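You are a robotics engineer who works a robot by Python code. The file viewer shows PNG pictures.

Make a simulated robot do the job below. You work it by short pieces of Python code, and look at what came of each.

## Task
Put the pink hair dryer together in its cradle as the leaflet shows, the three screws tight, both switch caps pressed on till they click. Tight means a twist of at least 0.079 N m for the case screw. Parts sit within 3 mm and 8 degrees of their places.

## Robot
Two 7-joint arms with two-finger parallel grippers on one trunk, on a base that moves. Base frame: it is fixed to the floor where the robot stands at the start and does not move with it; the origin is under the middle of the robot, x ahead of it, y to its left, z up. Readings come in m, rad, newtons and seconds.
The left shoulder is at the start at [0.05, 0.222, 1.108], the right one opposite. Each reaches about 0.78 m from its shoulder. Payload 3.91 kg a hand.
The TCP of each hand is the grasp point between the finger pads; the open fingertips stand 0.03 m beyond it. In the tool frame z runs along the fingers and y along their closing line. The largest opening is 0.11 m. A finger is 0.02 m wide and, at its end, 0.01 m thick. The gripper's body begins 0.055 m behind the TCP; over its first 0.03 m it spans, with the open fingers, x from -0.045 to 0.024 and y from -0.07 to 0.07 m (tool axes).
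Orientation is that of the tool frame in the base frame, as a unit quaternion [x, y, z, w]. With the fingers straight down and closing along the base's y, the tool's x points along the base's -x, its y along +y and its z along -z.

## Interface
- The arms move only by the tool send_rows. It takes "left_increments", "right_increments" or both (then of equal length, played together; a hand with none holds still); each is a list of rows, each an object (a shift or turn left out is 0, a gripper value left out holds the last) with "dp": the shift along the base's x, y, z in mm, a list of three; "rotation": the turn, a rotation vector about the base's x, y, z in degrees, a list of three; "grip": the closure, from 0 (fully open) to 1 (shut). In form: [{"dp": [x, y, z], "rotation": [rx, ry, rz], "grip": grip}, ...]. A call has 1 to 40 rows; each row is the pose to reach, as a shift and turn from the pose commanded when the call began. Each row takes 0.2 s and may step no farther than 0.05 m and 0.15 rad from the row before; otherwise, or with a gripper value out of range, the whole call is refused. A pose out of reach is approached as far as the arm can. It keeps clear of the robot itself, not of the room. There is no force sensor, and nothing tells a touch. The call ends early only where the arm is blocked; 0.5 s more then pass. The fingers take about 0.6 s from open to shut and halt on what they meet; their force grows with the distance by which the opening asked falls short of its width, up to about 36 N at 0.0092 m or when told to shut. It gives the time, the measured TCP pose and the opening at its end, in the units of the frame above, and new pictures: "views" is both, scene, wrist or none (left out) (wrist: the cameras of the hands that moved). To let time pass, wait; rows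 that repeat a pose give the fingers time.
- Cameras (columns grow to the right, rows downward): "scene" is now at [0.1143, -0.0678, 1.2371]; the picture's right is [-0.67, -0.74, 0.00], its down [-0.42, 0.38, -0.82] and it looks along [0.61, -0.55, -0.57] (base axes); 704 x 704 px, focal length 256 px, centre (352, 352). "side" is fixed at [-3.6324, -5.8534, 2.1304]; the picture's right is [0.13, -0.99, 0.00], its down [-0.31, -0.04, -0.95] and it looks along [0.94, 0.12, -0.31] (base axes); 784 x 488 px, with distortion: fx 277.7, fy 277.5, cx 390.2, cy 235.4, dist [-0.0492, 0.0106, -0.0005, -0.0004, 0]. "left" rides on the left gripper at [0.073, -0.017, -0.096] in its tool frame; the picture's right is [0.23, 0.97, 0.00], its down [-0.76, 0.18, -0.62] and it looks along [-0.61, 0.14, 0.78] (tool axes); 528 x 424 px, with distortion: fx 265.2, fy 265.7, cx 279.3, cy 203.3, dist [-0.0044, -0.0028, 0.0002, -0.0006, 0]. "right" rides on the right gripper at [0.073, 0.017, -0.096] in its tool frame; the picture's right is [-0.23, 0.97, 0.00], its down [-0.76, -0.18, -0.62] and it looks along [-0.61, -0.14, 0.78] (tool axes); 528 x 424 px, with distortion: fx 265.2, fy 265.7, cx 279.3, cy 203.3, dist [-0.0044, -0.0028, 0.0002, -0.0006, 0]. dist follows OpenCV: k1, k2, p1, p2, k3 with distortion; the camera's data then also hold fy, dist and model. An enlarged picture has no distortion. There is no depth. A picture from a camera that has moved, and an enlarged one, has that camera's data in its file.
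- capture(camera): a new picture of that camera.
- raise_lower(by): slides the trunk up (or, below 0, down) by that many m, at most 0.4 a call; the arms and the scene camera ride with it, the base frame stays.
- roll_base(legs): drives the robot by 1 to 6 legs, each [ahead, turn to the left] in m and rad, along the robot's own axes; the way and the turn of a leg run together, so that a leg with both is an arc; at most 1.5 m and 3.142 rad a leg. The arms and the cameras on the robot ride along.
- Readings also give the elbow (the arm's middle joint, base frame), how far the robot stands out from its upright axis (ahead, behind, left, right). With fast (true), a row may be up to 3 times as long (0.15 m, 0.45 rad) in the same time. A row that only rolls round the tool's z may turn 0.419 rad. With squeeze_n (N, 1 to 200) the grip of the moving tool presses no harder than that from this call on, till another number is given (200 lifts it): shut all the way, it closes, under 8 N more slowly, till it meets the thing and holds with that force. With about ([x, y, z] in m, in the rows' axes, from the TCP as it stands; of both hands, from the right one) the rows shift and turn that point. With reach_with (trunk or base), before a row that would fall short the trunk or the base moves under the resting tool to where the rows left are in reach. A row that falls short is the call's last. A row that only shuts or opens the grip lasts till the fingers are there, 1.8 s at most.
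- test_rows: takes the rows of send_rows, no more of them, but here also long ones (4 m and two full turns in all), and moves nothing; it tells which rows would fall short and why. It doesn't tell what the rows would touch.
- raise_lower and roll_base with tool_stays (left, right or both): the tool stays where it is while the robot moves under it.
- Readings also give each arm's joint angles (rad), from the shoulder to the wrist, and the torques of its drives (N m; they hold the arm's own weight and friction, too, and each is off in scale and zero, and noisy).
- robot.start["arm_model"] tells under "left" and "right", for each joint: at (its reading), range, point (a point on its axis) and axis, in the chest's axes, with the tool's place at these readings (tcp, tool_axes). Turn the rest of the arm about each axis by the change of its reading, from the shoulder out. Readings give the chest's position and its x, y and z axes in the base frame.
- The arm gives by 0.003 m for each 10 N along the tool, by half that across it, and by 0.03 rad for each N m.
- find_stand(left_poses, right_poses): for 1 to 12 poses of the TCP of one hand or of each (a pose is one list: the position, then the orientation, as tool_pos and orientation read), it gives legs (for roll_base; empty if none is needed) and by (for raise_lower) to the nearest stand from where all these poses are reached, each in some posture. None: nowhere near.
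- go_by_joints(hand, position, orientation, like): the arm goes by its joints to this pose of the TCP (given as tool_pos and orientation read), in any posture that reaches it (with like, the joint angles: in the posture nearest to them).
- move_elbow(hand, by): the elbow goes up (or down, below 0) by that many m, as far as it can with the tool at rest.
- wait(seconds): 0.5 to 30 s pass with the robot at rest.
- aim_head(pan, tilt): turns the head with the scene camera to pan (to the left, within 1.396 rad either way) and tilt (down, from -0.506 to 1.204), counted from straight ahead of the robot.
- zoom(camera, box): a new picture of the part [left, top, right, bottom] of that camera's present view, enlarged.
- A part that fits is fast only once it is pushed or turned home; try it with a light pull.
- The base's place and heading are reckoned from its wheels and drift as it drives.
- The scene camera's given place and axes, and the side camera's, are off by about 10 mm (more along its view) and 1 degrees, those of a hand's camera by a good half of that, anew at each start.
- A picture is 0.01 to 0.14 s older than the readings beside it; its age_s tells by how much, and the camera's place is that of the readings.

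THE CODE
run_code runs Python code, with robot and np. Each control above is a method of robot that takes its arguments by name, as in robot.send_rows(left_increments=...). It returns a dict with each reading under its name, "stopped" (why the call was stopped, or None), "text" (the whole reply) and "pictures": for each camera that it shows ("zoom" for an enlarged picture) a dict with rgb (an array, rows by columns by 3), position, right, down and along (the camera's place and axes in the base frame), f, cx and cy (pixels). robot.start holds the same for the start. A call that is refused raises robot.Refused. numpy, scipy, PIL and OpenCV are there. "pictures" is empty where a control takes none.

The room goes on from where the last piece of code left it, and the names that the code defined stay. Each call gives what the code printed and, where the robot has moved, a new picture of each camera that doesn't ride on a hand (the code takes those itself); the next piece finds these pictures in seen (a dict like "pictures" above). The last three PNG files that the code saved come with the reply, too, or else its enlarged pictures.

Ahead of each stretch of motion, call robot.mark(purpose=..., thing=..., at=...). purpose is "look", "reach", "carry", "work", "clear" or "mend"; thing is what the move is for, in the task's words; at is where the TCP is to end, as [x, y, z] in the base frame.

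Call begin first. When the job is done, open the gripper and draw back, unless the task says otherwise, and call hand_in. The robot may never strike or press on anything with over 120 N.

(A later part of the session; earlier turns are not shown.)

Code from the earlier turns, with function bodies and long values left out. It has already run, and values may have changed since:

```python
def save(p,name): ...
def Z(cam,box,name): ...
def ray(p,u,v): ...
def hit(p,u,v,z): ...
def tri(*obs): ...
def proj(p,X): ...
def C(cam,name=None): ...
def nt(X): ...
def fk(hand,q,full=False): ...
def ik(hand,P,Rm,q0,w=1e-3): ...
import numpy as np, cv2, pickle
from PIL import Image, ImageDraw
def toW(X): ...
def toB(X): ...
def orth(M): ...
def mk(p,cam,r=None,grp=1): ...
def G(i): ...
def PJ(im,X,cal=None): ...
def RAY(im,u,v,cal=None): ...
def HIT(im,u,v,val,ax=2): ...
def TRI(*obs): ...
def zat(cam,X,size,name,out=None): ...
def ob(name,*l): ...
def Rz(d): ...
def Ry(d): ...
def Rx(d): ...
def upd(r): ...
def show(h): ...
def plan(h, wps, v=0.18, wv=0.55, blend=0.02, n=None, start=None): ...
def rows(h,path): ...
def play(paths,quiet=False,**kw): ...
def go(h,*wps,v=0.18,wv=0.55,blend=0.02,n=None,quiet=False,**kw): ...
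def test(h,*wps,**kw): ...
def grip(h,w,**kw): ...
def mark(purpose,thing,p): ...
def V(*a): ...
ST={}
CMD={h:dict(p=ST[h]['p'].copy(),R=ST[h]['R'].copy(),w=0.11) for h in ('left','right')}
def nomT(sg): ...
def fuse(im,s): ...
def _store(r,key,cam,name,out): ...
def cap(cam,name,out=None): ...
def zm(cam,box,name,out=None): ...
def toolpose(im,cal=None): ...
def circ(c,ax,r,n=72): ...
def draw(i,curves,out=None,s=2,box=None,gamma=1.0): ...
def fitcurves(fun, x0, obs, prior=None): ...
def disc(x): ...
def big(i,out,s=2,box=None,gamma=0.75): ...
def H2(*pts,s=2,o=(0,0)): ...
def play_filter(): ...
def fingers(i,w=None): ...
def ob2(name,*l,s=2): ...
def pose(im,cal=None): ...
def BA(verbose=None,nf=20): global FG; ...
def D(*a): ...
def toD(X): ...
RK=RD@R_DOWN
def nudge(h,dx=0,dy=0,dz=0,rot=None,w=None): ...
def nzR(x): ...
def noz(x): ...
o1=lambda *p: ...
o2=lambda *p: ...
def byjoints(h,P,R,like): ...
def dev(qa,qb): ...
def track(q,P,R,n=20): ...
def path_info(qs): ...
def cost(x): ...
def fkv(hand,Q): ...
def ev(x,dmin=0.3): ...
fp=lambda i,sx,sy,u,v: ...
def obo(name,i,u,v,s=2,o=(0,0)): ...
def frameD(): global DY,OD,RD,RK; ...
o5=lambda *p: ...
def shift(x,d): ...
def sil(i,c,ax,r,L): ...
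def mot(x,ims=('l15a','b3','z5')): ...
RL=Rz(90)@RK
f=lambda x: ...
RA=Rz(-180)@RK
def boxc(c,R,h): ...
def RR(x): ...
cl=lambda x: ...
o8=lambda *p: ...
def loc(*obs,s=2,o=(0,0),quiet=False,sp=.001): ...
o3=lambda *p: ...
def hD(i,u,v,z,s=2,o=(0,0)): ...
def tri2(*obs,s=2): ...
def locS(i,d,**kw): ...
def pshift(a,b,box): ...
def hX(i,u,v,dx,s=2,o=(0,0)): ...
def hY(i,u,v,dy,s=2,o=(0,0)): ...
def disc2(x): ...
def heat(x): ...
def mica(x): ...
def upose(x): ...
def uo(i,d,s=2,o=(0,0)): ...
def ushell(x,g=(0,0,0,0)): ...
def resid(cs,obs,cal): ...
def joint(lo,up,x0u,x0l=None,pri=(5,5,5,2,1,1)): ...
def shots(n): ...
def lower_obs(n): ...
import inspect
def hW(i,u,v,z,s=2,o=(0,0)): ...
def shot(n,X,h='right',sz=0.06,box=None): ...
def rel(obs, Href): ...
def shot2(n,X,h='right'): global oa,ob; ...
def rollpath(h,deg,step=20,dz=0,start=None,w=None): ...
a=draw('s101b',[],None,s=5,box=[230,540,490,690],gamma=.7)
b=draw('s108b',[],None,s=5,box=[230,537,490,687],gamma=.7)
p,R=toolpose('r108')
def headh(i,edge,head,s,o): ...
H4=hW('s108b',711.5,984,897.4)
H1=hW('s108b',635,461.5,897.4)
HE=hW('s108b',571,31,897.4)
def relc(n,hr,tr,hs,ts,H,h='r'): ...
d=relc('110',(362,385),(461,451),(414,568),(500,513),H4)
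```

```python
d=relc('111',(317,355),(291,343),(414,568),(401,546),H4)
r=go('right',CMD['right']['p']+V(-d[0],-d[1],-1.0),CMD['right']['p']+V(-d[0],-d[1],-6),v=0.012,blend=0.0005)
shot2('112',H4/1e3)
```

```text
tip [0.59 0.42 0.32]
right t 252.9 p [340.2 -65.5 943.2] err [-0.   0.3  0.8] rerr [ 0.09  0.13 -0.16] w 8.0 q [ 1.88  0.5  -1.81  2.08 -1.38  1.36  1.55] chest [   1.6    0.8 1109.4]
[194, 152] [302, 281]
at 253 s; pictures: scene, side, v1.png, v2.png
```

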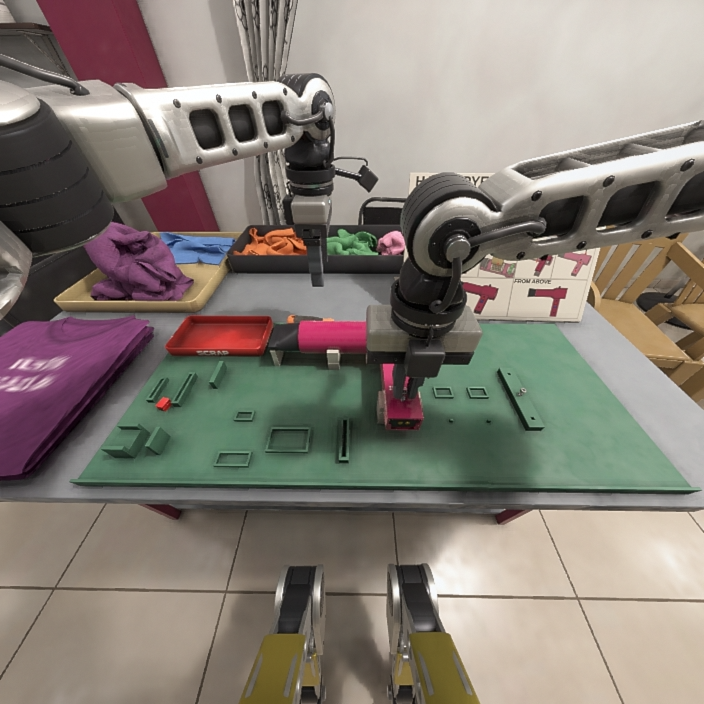

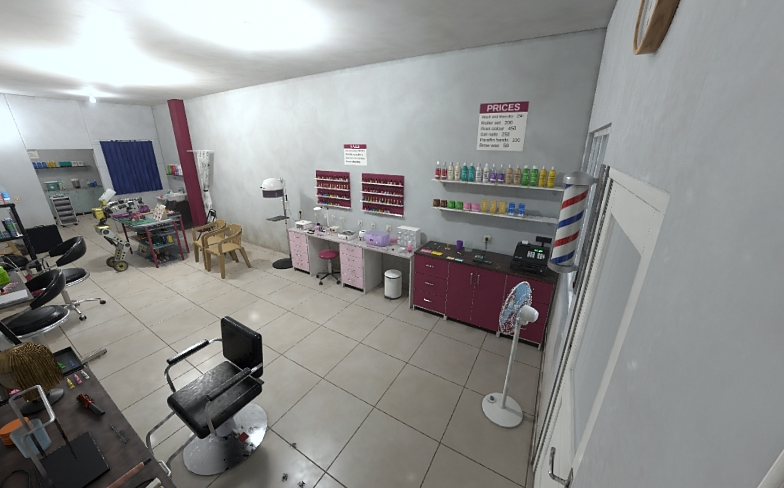

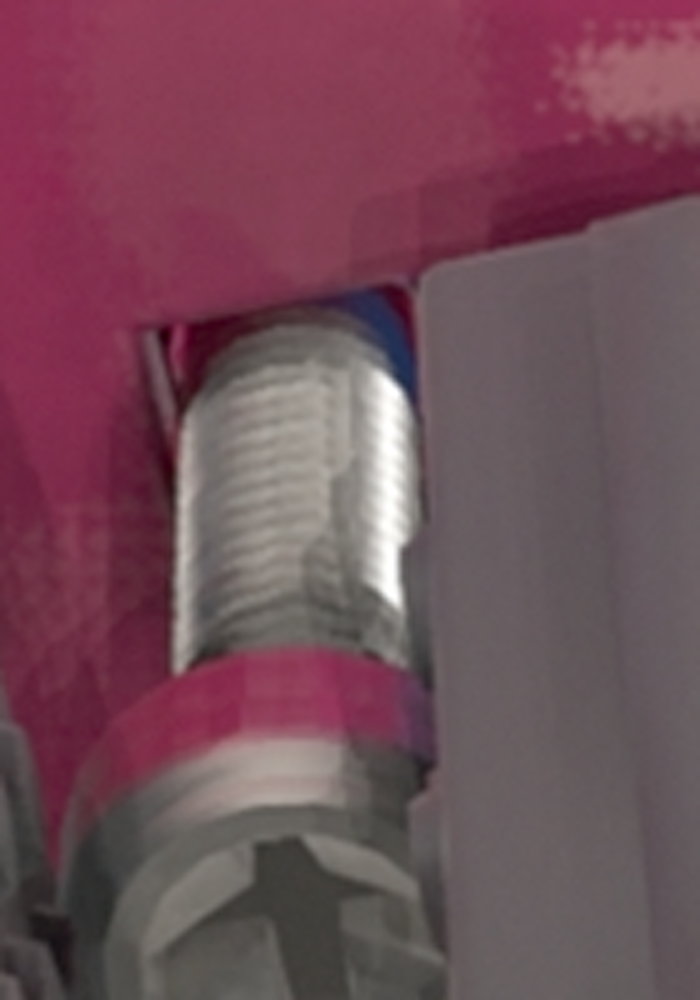

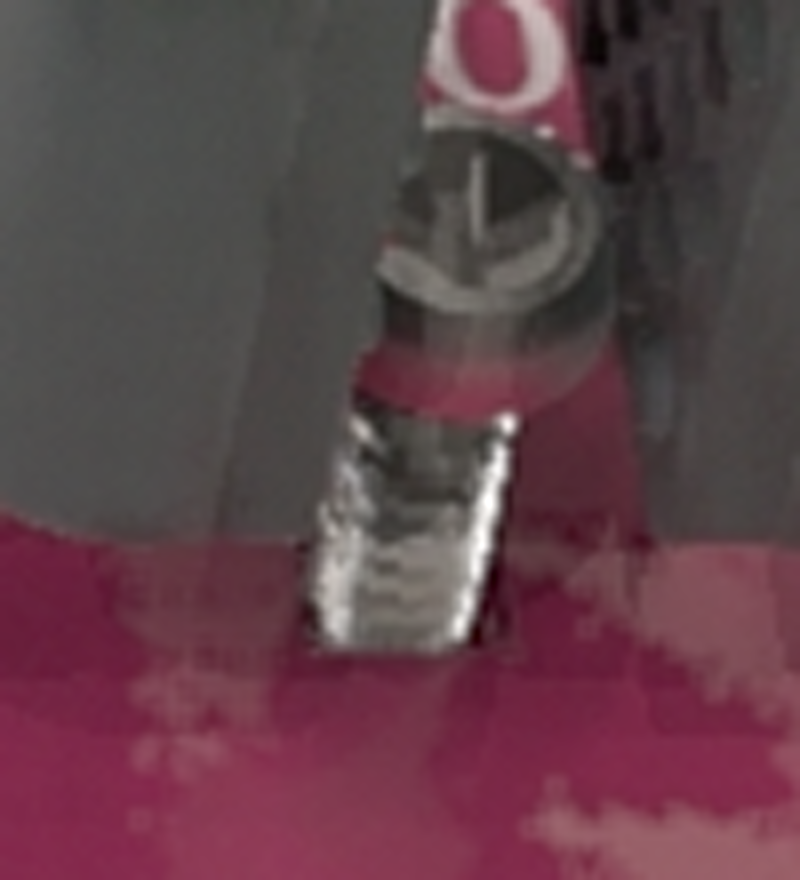

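```python
r=go('right',CMD['right']['p']+V(0.2,0.6,-12.2),v=0.02)
shot2('113',H4/1e3)
zm('scene',[340,312,465,437],'s113b'); big('s113b','v3.png',s=4,box=[200,420,520,700],gamma=.7)
```

```text
right t 254.3 p [341.1 -65.9 933.6] err [ 0.7 -0.7  3.4] rerr [-0.02  0.11 -0.05] w 8.0 q [ 1.86  0.5  -1.83  2.08 -1.4   1.35  1.56] chest [   1.3    0.5 1109.6]
[191, 153] [301, 280]
at 254 s; pictures: scene, side, v1.png, v2.png, v3.png
```

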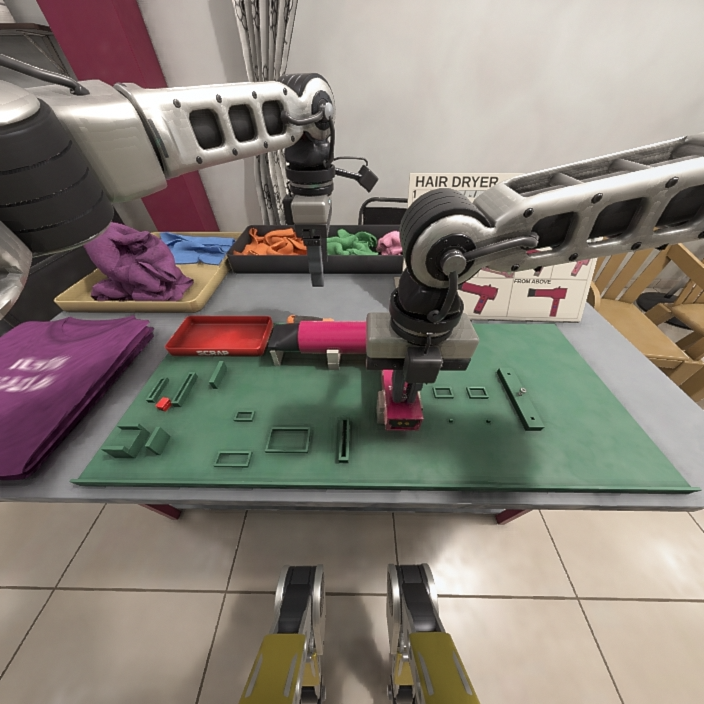

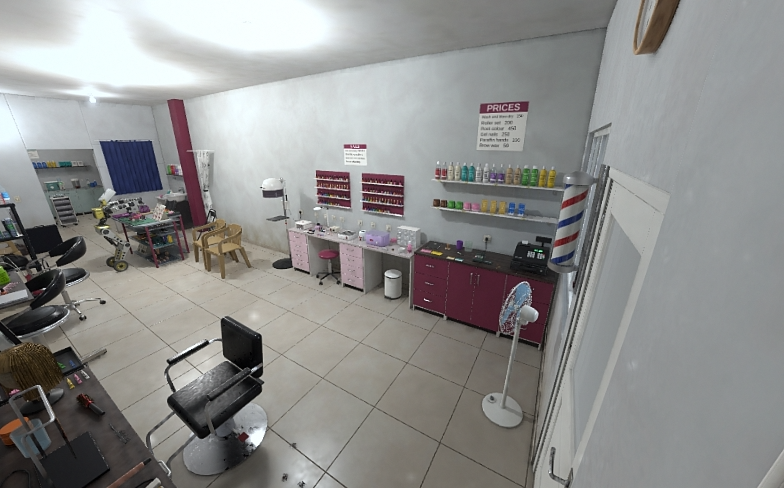

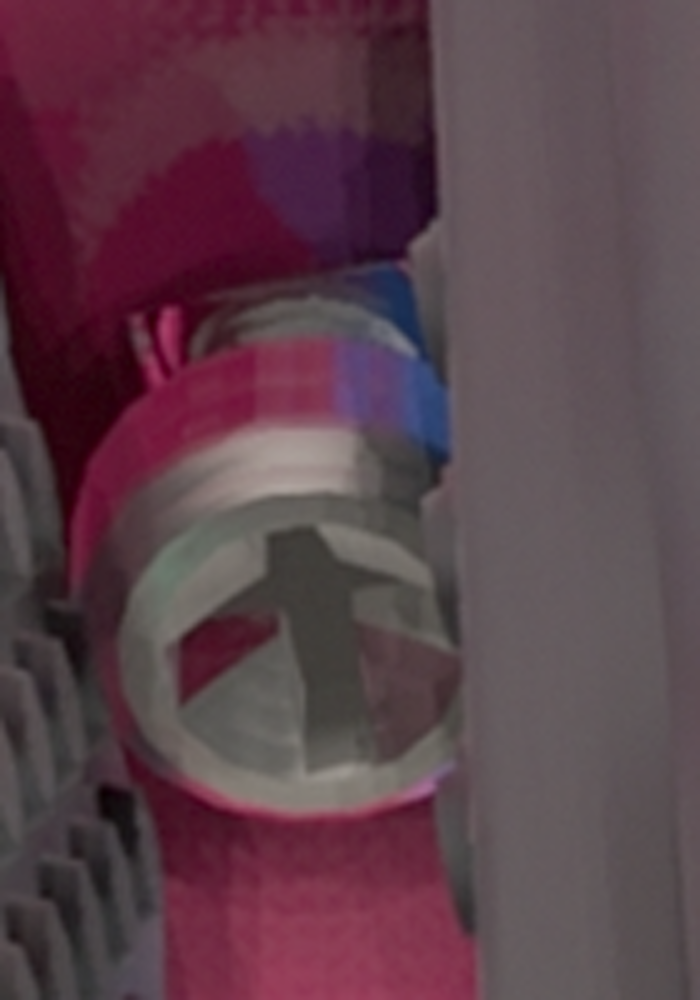

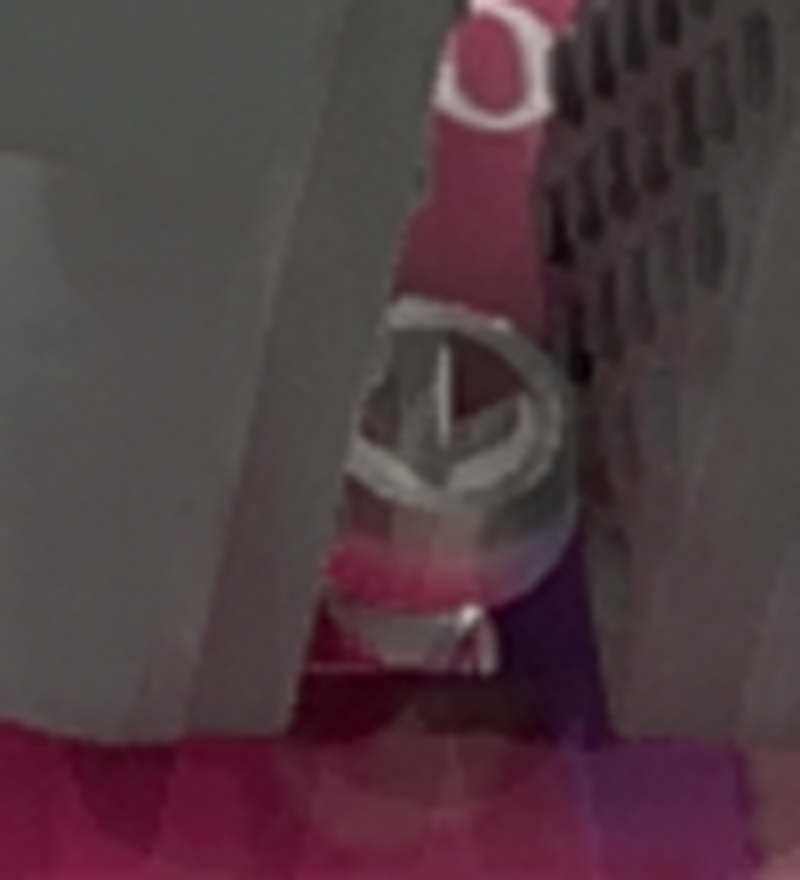

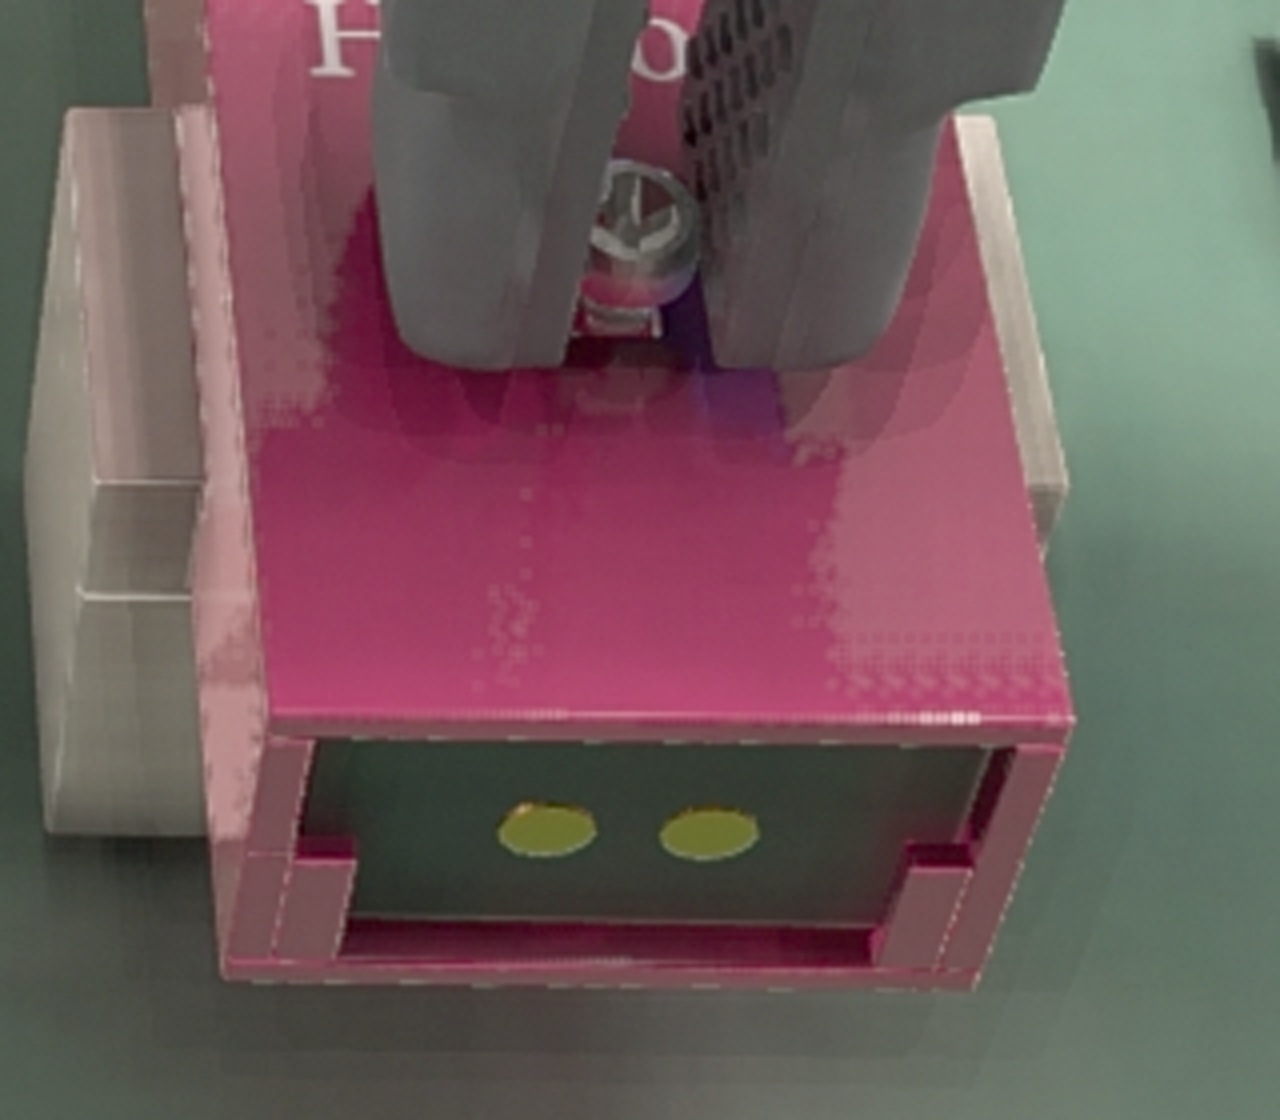

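```python
mark('work','second screw',CMD['right']['p'])
r=play({'right':rollpath('right',-78,step=15)})
zm('scene',[340,312,465,437],'s114b'); big('s114b','v1.png',s=4,box=[200,420,520,700],gamma=.7)
r=go('right',CMD['right']['p']+V(0,0,5.5),v=0.02)
zm('scene',[340,312,465,437],'s115b'); big('s115b','v2.png',s=4,box=[200,420,520,700],gamma=.7)
zat('right',H4/1e3,0.05,'r115'); big('r115','v3.png',s=2)
```

```text
right t 256.1 p [340.9 -67.4 932.9] err [ 0.4 -2.2  2.7] rerr [-0.51  0.01 -0.08] w 8.0 q [ 1.94  0.48 -1.91  2.09 -1.36  1.28  2.91] chest [  -0.4    0.8 1110.3]
right t 257.1 p [339.9 -66.4 933.8] err [-0.5 -1.2 -1.9] rerr [-0.46  0.12 -0.08] w 8.0 q [ 1.94  0.48 -1.9   2.09 -1.35  1.29  2.91] chest [   0.7    0.1 1110.2]
at 257 s; pictures: scene, side, v1.png, v2.png, v3.png
```

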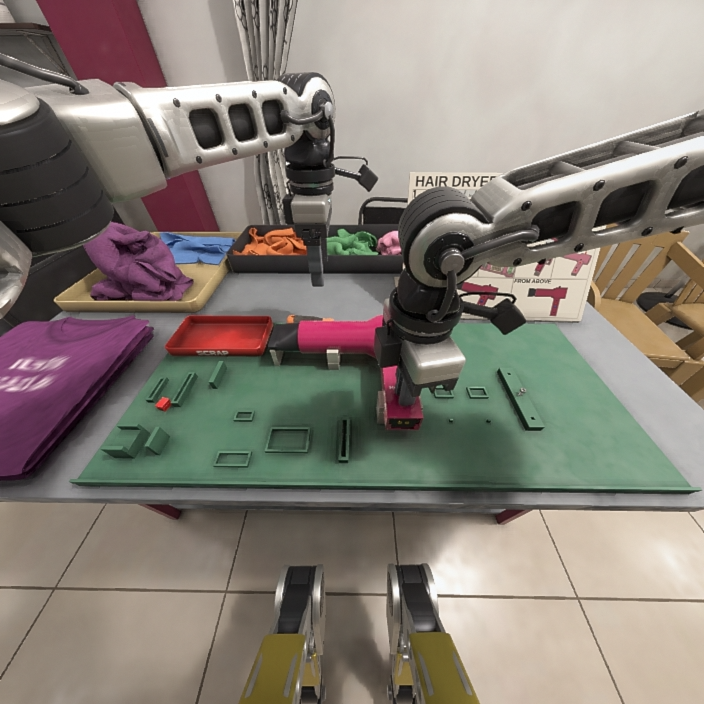

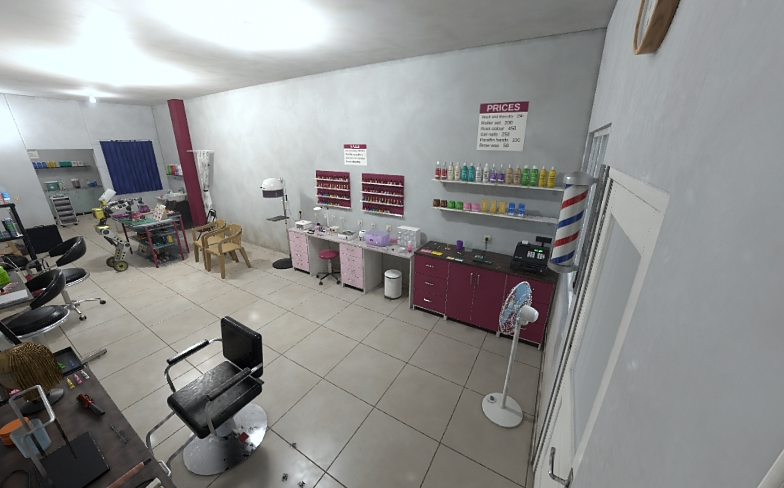

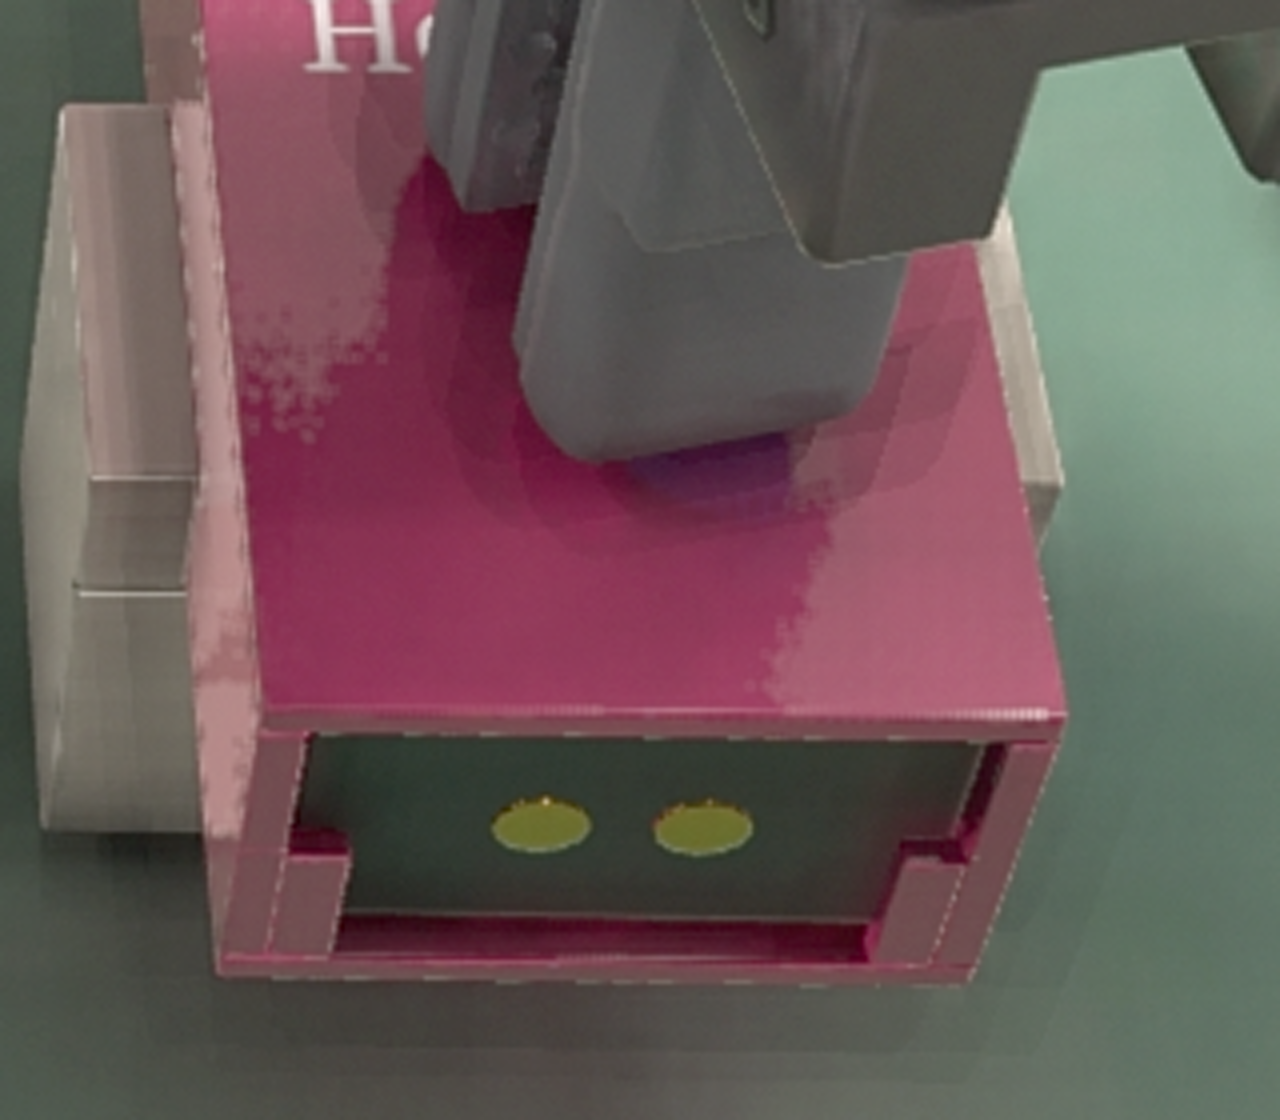

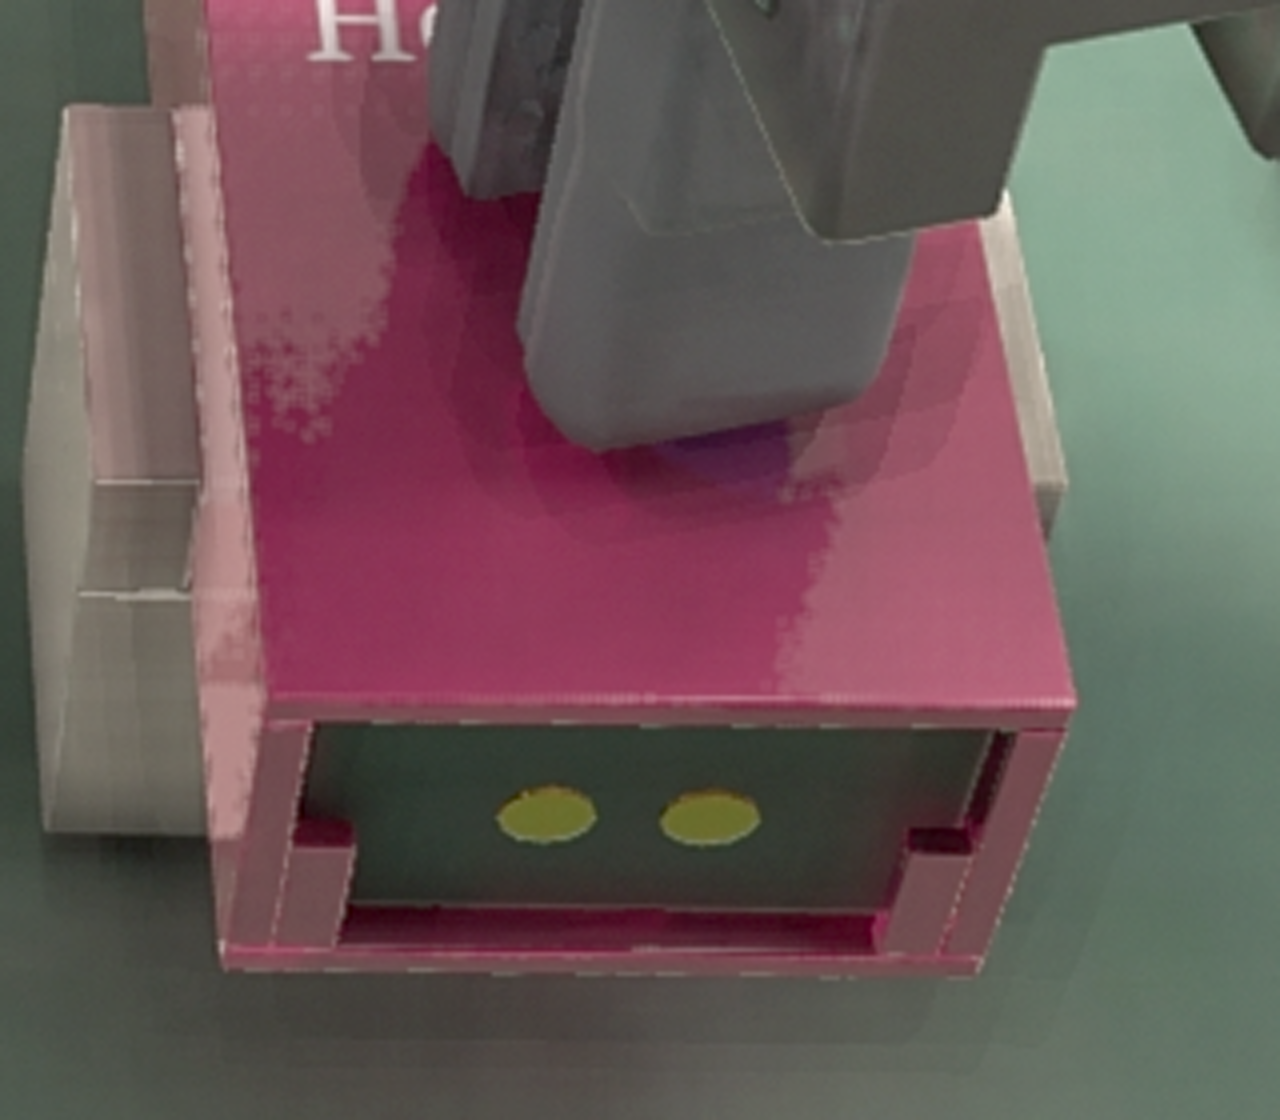

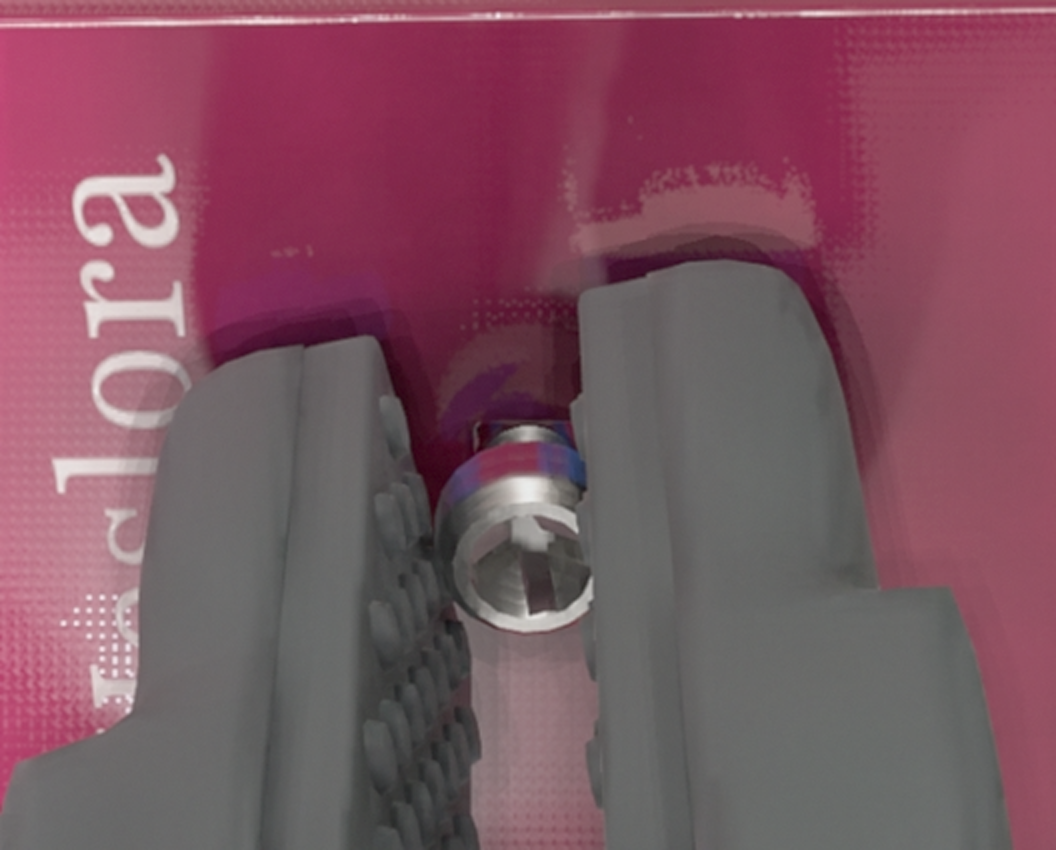

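```python
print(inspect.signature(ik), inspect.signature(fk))
try:
    print(ik('right',V(432,-69,1080),RA,ST['right']['q']))
except Exception as e: print('err',e)
# leaflet plane
print('leaflet bottom-left',hW('s101b',670,66,830.5).round(), )
print('post',hW('L55',668,170,887).round(1),hW('L55',680,121,887).round(1),hW('L55',686,201,887).round(1))
cap('left','L116'); big('L116','v1.png',s=2)
cap('scene','S116'); big('S116','v2.png',s=2)
```

```text
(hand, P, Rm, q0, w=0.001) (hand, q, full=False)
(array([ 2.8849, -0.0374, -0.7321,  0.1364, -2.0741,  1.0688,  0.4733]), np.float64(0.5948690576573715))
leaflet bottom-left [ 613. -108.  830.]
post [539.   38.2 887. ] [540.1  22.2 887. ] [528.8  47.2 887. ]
at 257 s; pictures: v1.png, v2.png
```

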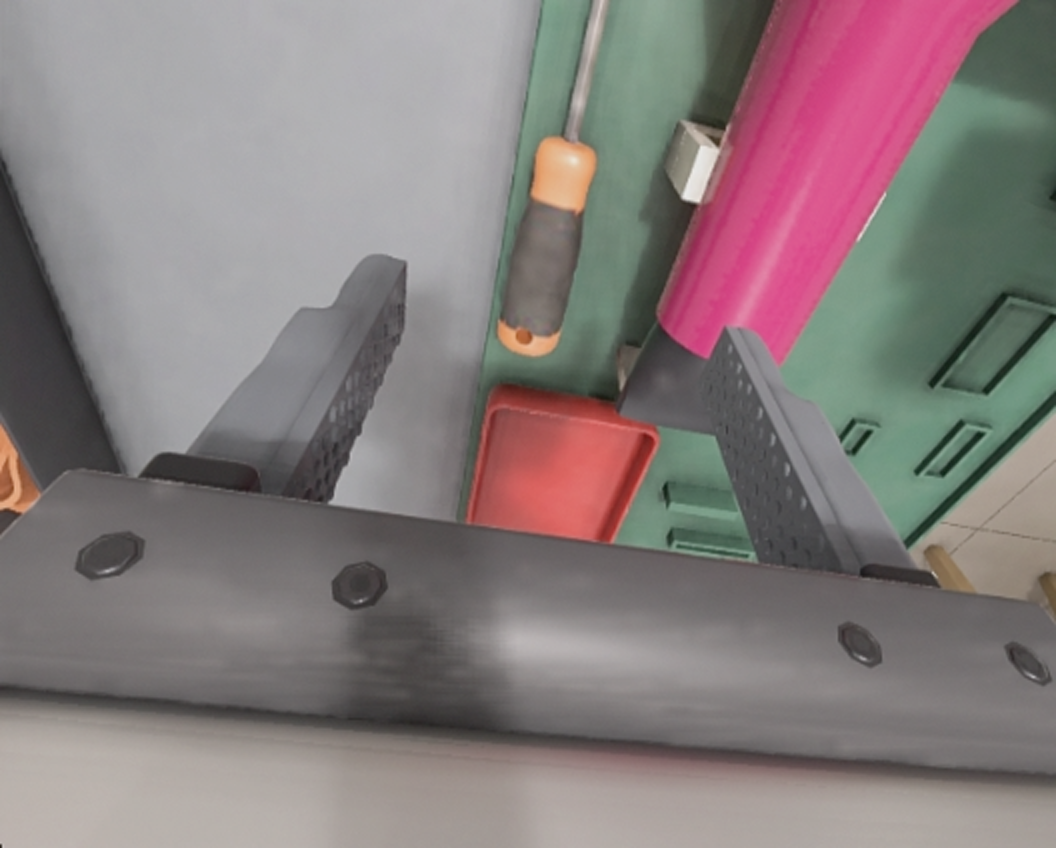

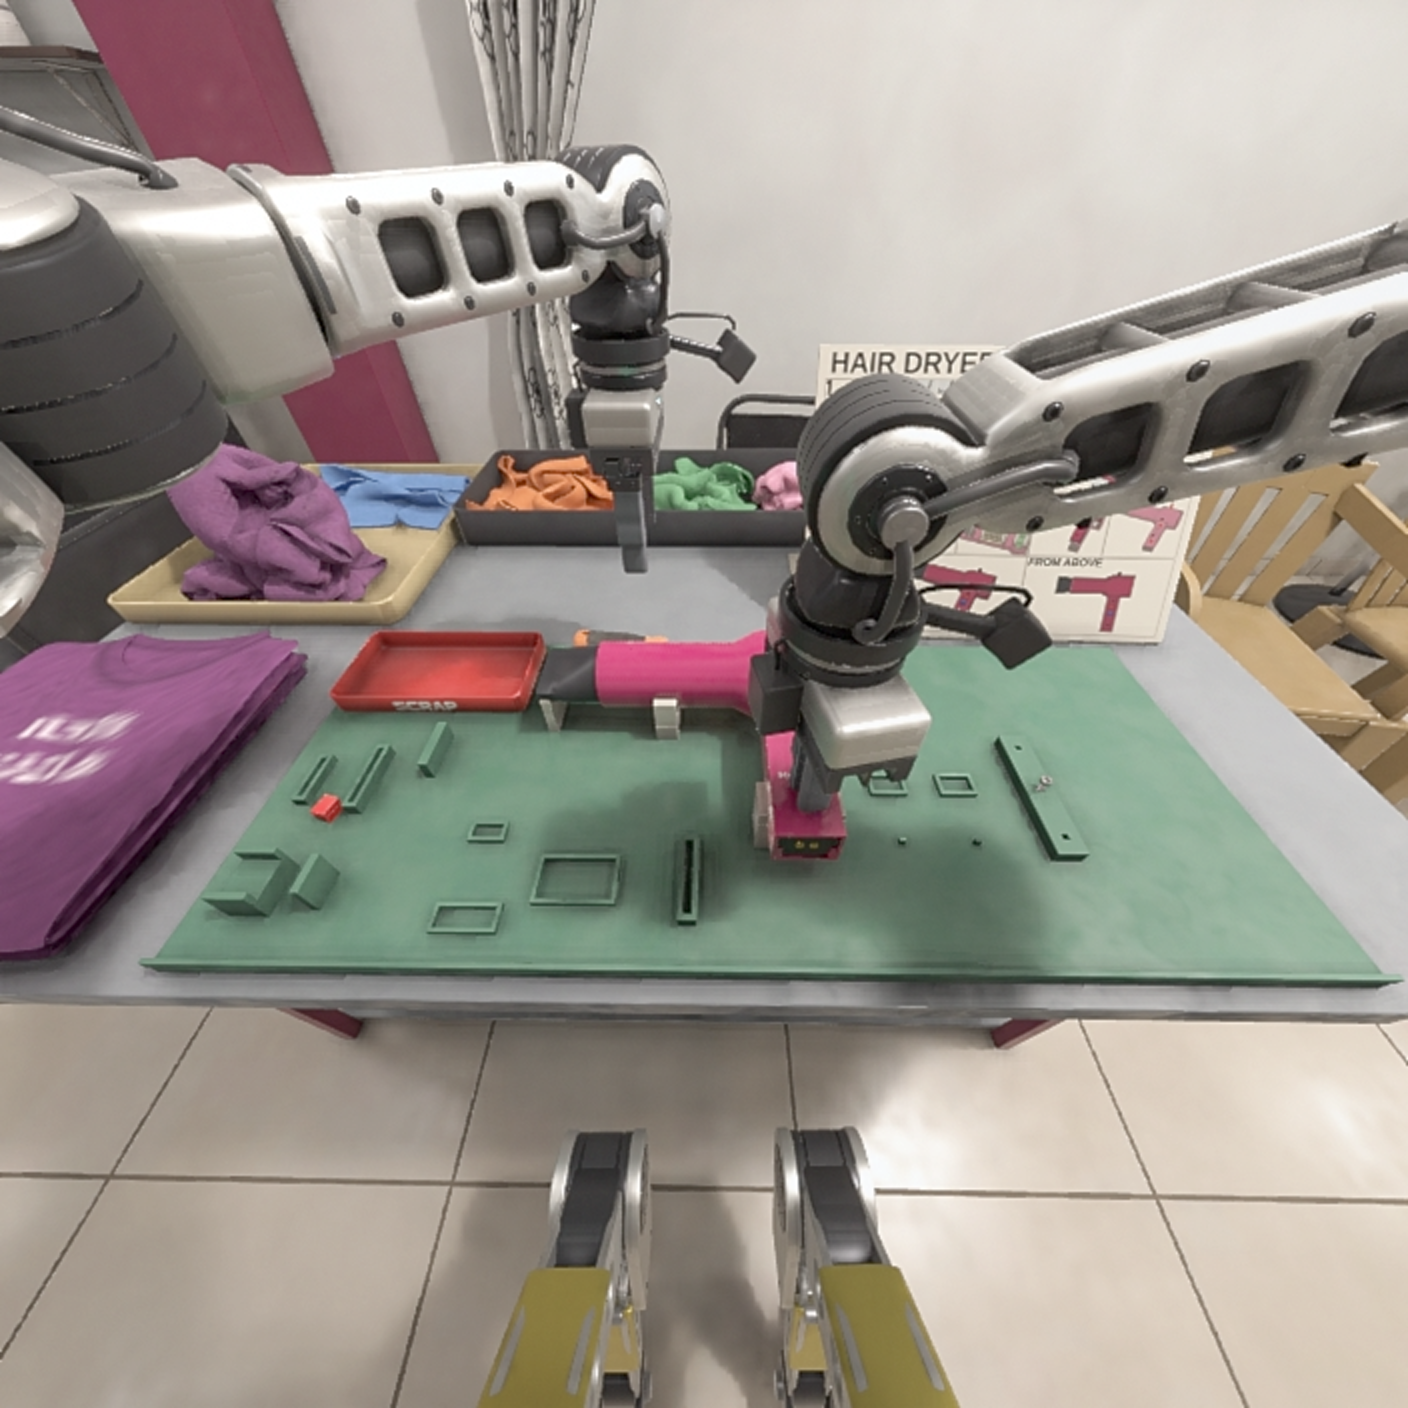

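```python
o=fk('right',ST['right']['q']); print(o)
ch=np.array([0,0,1.1095])
def ikW(h,P,R,q0,dz=0):
    q,e=ik(h,P-ch-np.array([0,0,dz]),R,q0); return q.round(2),round(e,4)
q0=np.array([1.81,0.45,-1.77,1.72,-1.36,1.45,1.26])
for P in [V(340,-67,1085),V(432,-69,1085),V(537,-72,1085),V(420,20,1110)]:
    print(P,ikW('right',P,RA,q0),ikW('right',P,RA,q0,0.1))
for psi in (0,-30,-45,-60):
    Rh=Rz(psi)@Ry(-90)@RK
    print(psi,ikW('left',V(430,40,1040),Rh,ST['left']['q']),ikW('left',V(430,40,1040),Rh,ST['left']['q'],0.1))
print(robot.start['arm_model']['left']['range'])
```

```text
(array([ 0.3395, -0.0675, -0.1759]), array([[ 0.1874, -0.9823, -0.0006],
       [-0.9822, -0.1874, -0.0092],
       [ 0.009 ,  0.0023, -1.    ]]))
[ 0.34  -0.067  1.085] (array([ 2.09,  0.5 , -1.58,  1.92, -1.06,  1.64,  1.46]), np.float64(0.0)) (array([ 1.92,  0.52, -1.71,  2.06, -1.28,  1.47,  1.53]), np.float64(0.0))
[ 0.432 -0.069  1.085] (array([ 2.02,  0.41, -1.62,  1.56, -1.16,  1.7 ,  1.19]), np.float64(0.0)) (array([ 1.87,  0.45, -1.73,  1.7 , -1.31,  1.51,  1.24]), np.float64(0.0))
[ 0.537 -0.072  1.085] (array([ 1.95,  0.19, -1.67,  0.98, -1.25,  1.75,  0.82]), np.float64(0.0)) (array([ 1.8 ,  0.26, -1.74,  1.14, -1.33,  1.56,  0.89]), np.float64(0.0))
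[0.42 0.02 1.11] (array([ 2.05,  0.14, -1.58,  1.35, -1.12,  1.73,  1.27]), np.float64(0.0)) (array([ 1.9 ,  0.18, -1.68,  1.52, -1.25,  1.54,  1.35]), np.float64(0.0))
0 (array([ 2.21, -0.03, -2.33,  2.31, -2.66,  1.83, -0.58]), np.float64(0.0)) (array([ 1.91, -0.2 , -2.54,  2.15, -2.77,  1.95, -0.42]), np.float64(0.0))
-30 (array([ 2.55, -0.23, -2.54,  2.44, -2.83,  1.48, -0.21]), np.float64(0.05)) (array([ 2.15, -0.24, -2.54,  2.31, -2.83,  1.68, -0.36]), np.float64(0.0719))
-45 (array([ 0.52,  0.71, -0.72,  2.36, -2.83,  0.61, -2.55]), np.float64(0.0)) (array([ 0.18,  0.61, -0.65,  2.2 , -2.83,  0.33, -2.86]), np.float64(0.0))
-60 (array([ 1.01,  0.99, -1.21,  2.23, -2.83,  0.15, -2.21]), np.float64(0.0)) (array([ 0.63,  0.9 , -1.09,  2.08, -2.83, -0.01, -2.52]), np.float64(0.0))
[[-1.15192, 2.96706], [-0.40143, 2.56563], [-2.56563, 2.56563], [0.03491, 2.51327], [-2.86234, 2.86234], [-2.00713, 2.00713], [-3.00197, 3.00197]]
at 257 s; pictures: none, as the robot has not moved
```

```python
mark('clear','second screw',V(340.5,-65.3,960))
c=CMD['right']
r=play({'right':[dict(p=c['p']+V(0,0,-1.5),R=c['R'],w=c['w']),dict(p=c['p']+V(0,0,-3),R=c['R'],w=c['w']),dict(p=c['p']+V(0,0,-3),R=c['R'],w=0.016),dict(p=c['p']+V(0,0,-2.5),R=c['R'],w=0.016)]})
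mark('reach','third screw',V(383.5,-277.6,883))
Rm=Rz(39)@CMD['right']['R']
pr=plan('right',[(V(340.5,-65.5,960),CMD['right']['R'],0.016),(V(362,-175,960),Rm,0.022),(V(383.5,-277.7,930),RA,0.024),(V(383.5,-277.7,894),RA,0.024)],v=0.18,wv=0.7)
pl=plan('left',[(V(573,62,930),RL,0.044),(V(573,62,892),RL,0.044)],n=len(pr))
r=play({'right':pr,'left':pl})
zat('right',V(383,-278.5,856),0.05,'r117'); draw('r117',fingers('r117')+[V(383.3,-278.5,858.2)],'v1.png',s=2,gamma=.75)
zat('left',V(573,62,846),0.12,'l117'); draw('l117',fingers('l117')+[np.array([V(571.4,-58.2,837.3),V(574.1,155,851.9)]),V(572.7,43.8,844.3)],'v2.png',s=2,gamma=.75)
zm('scene',[340,312,465,437],'s117b'); big('s117b','v3.png',s=2)
```

```text
right t 258.3 p [341.  -65.8 934.5] err [ 0.5 -0.5  1.3] rerr [-0.1   0.05 -0.01] w 16.2 q [ 1.94  0.48 -1.9   2.08 -1.35  1.28  2.9 ] chest [   0.6    0.6 1110.3]
right t 261.5 p [ 384.2 -278.3  895.4] err [ 0.7 -0.6  1.4] rerr [0.18 0.27 0.06] w 23.0 q [ 1.83  1.14 -1.96  2.04 -1.54  1.39  0.9 ] chest [  -0.2    1.6 1108.2]
left t 261.5 p [573.4  62.3 891.2] err [ 0.4  0.3 -0.8] rerr [-0.03  0.16 -0.11] w 44.3 q [ 1.61  0.12 -1.77  0.86 -1.42  1.45 -0.86] chest [  -0.2    1.6 1108.2]
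at 261 s; pictures: scene, side, v1.png, v2.png, v3.png
```

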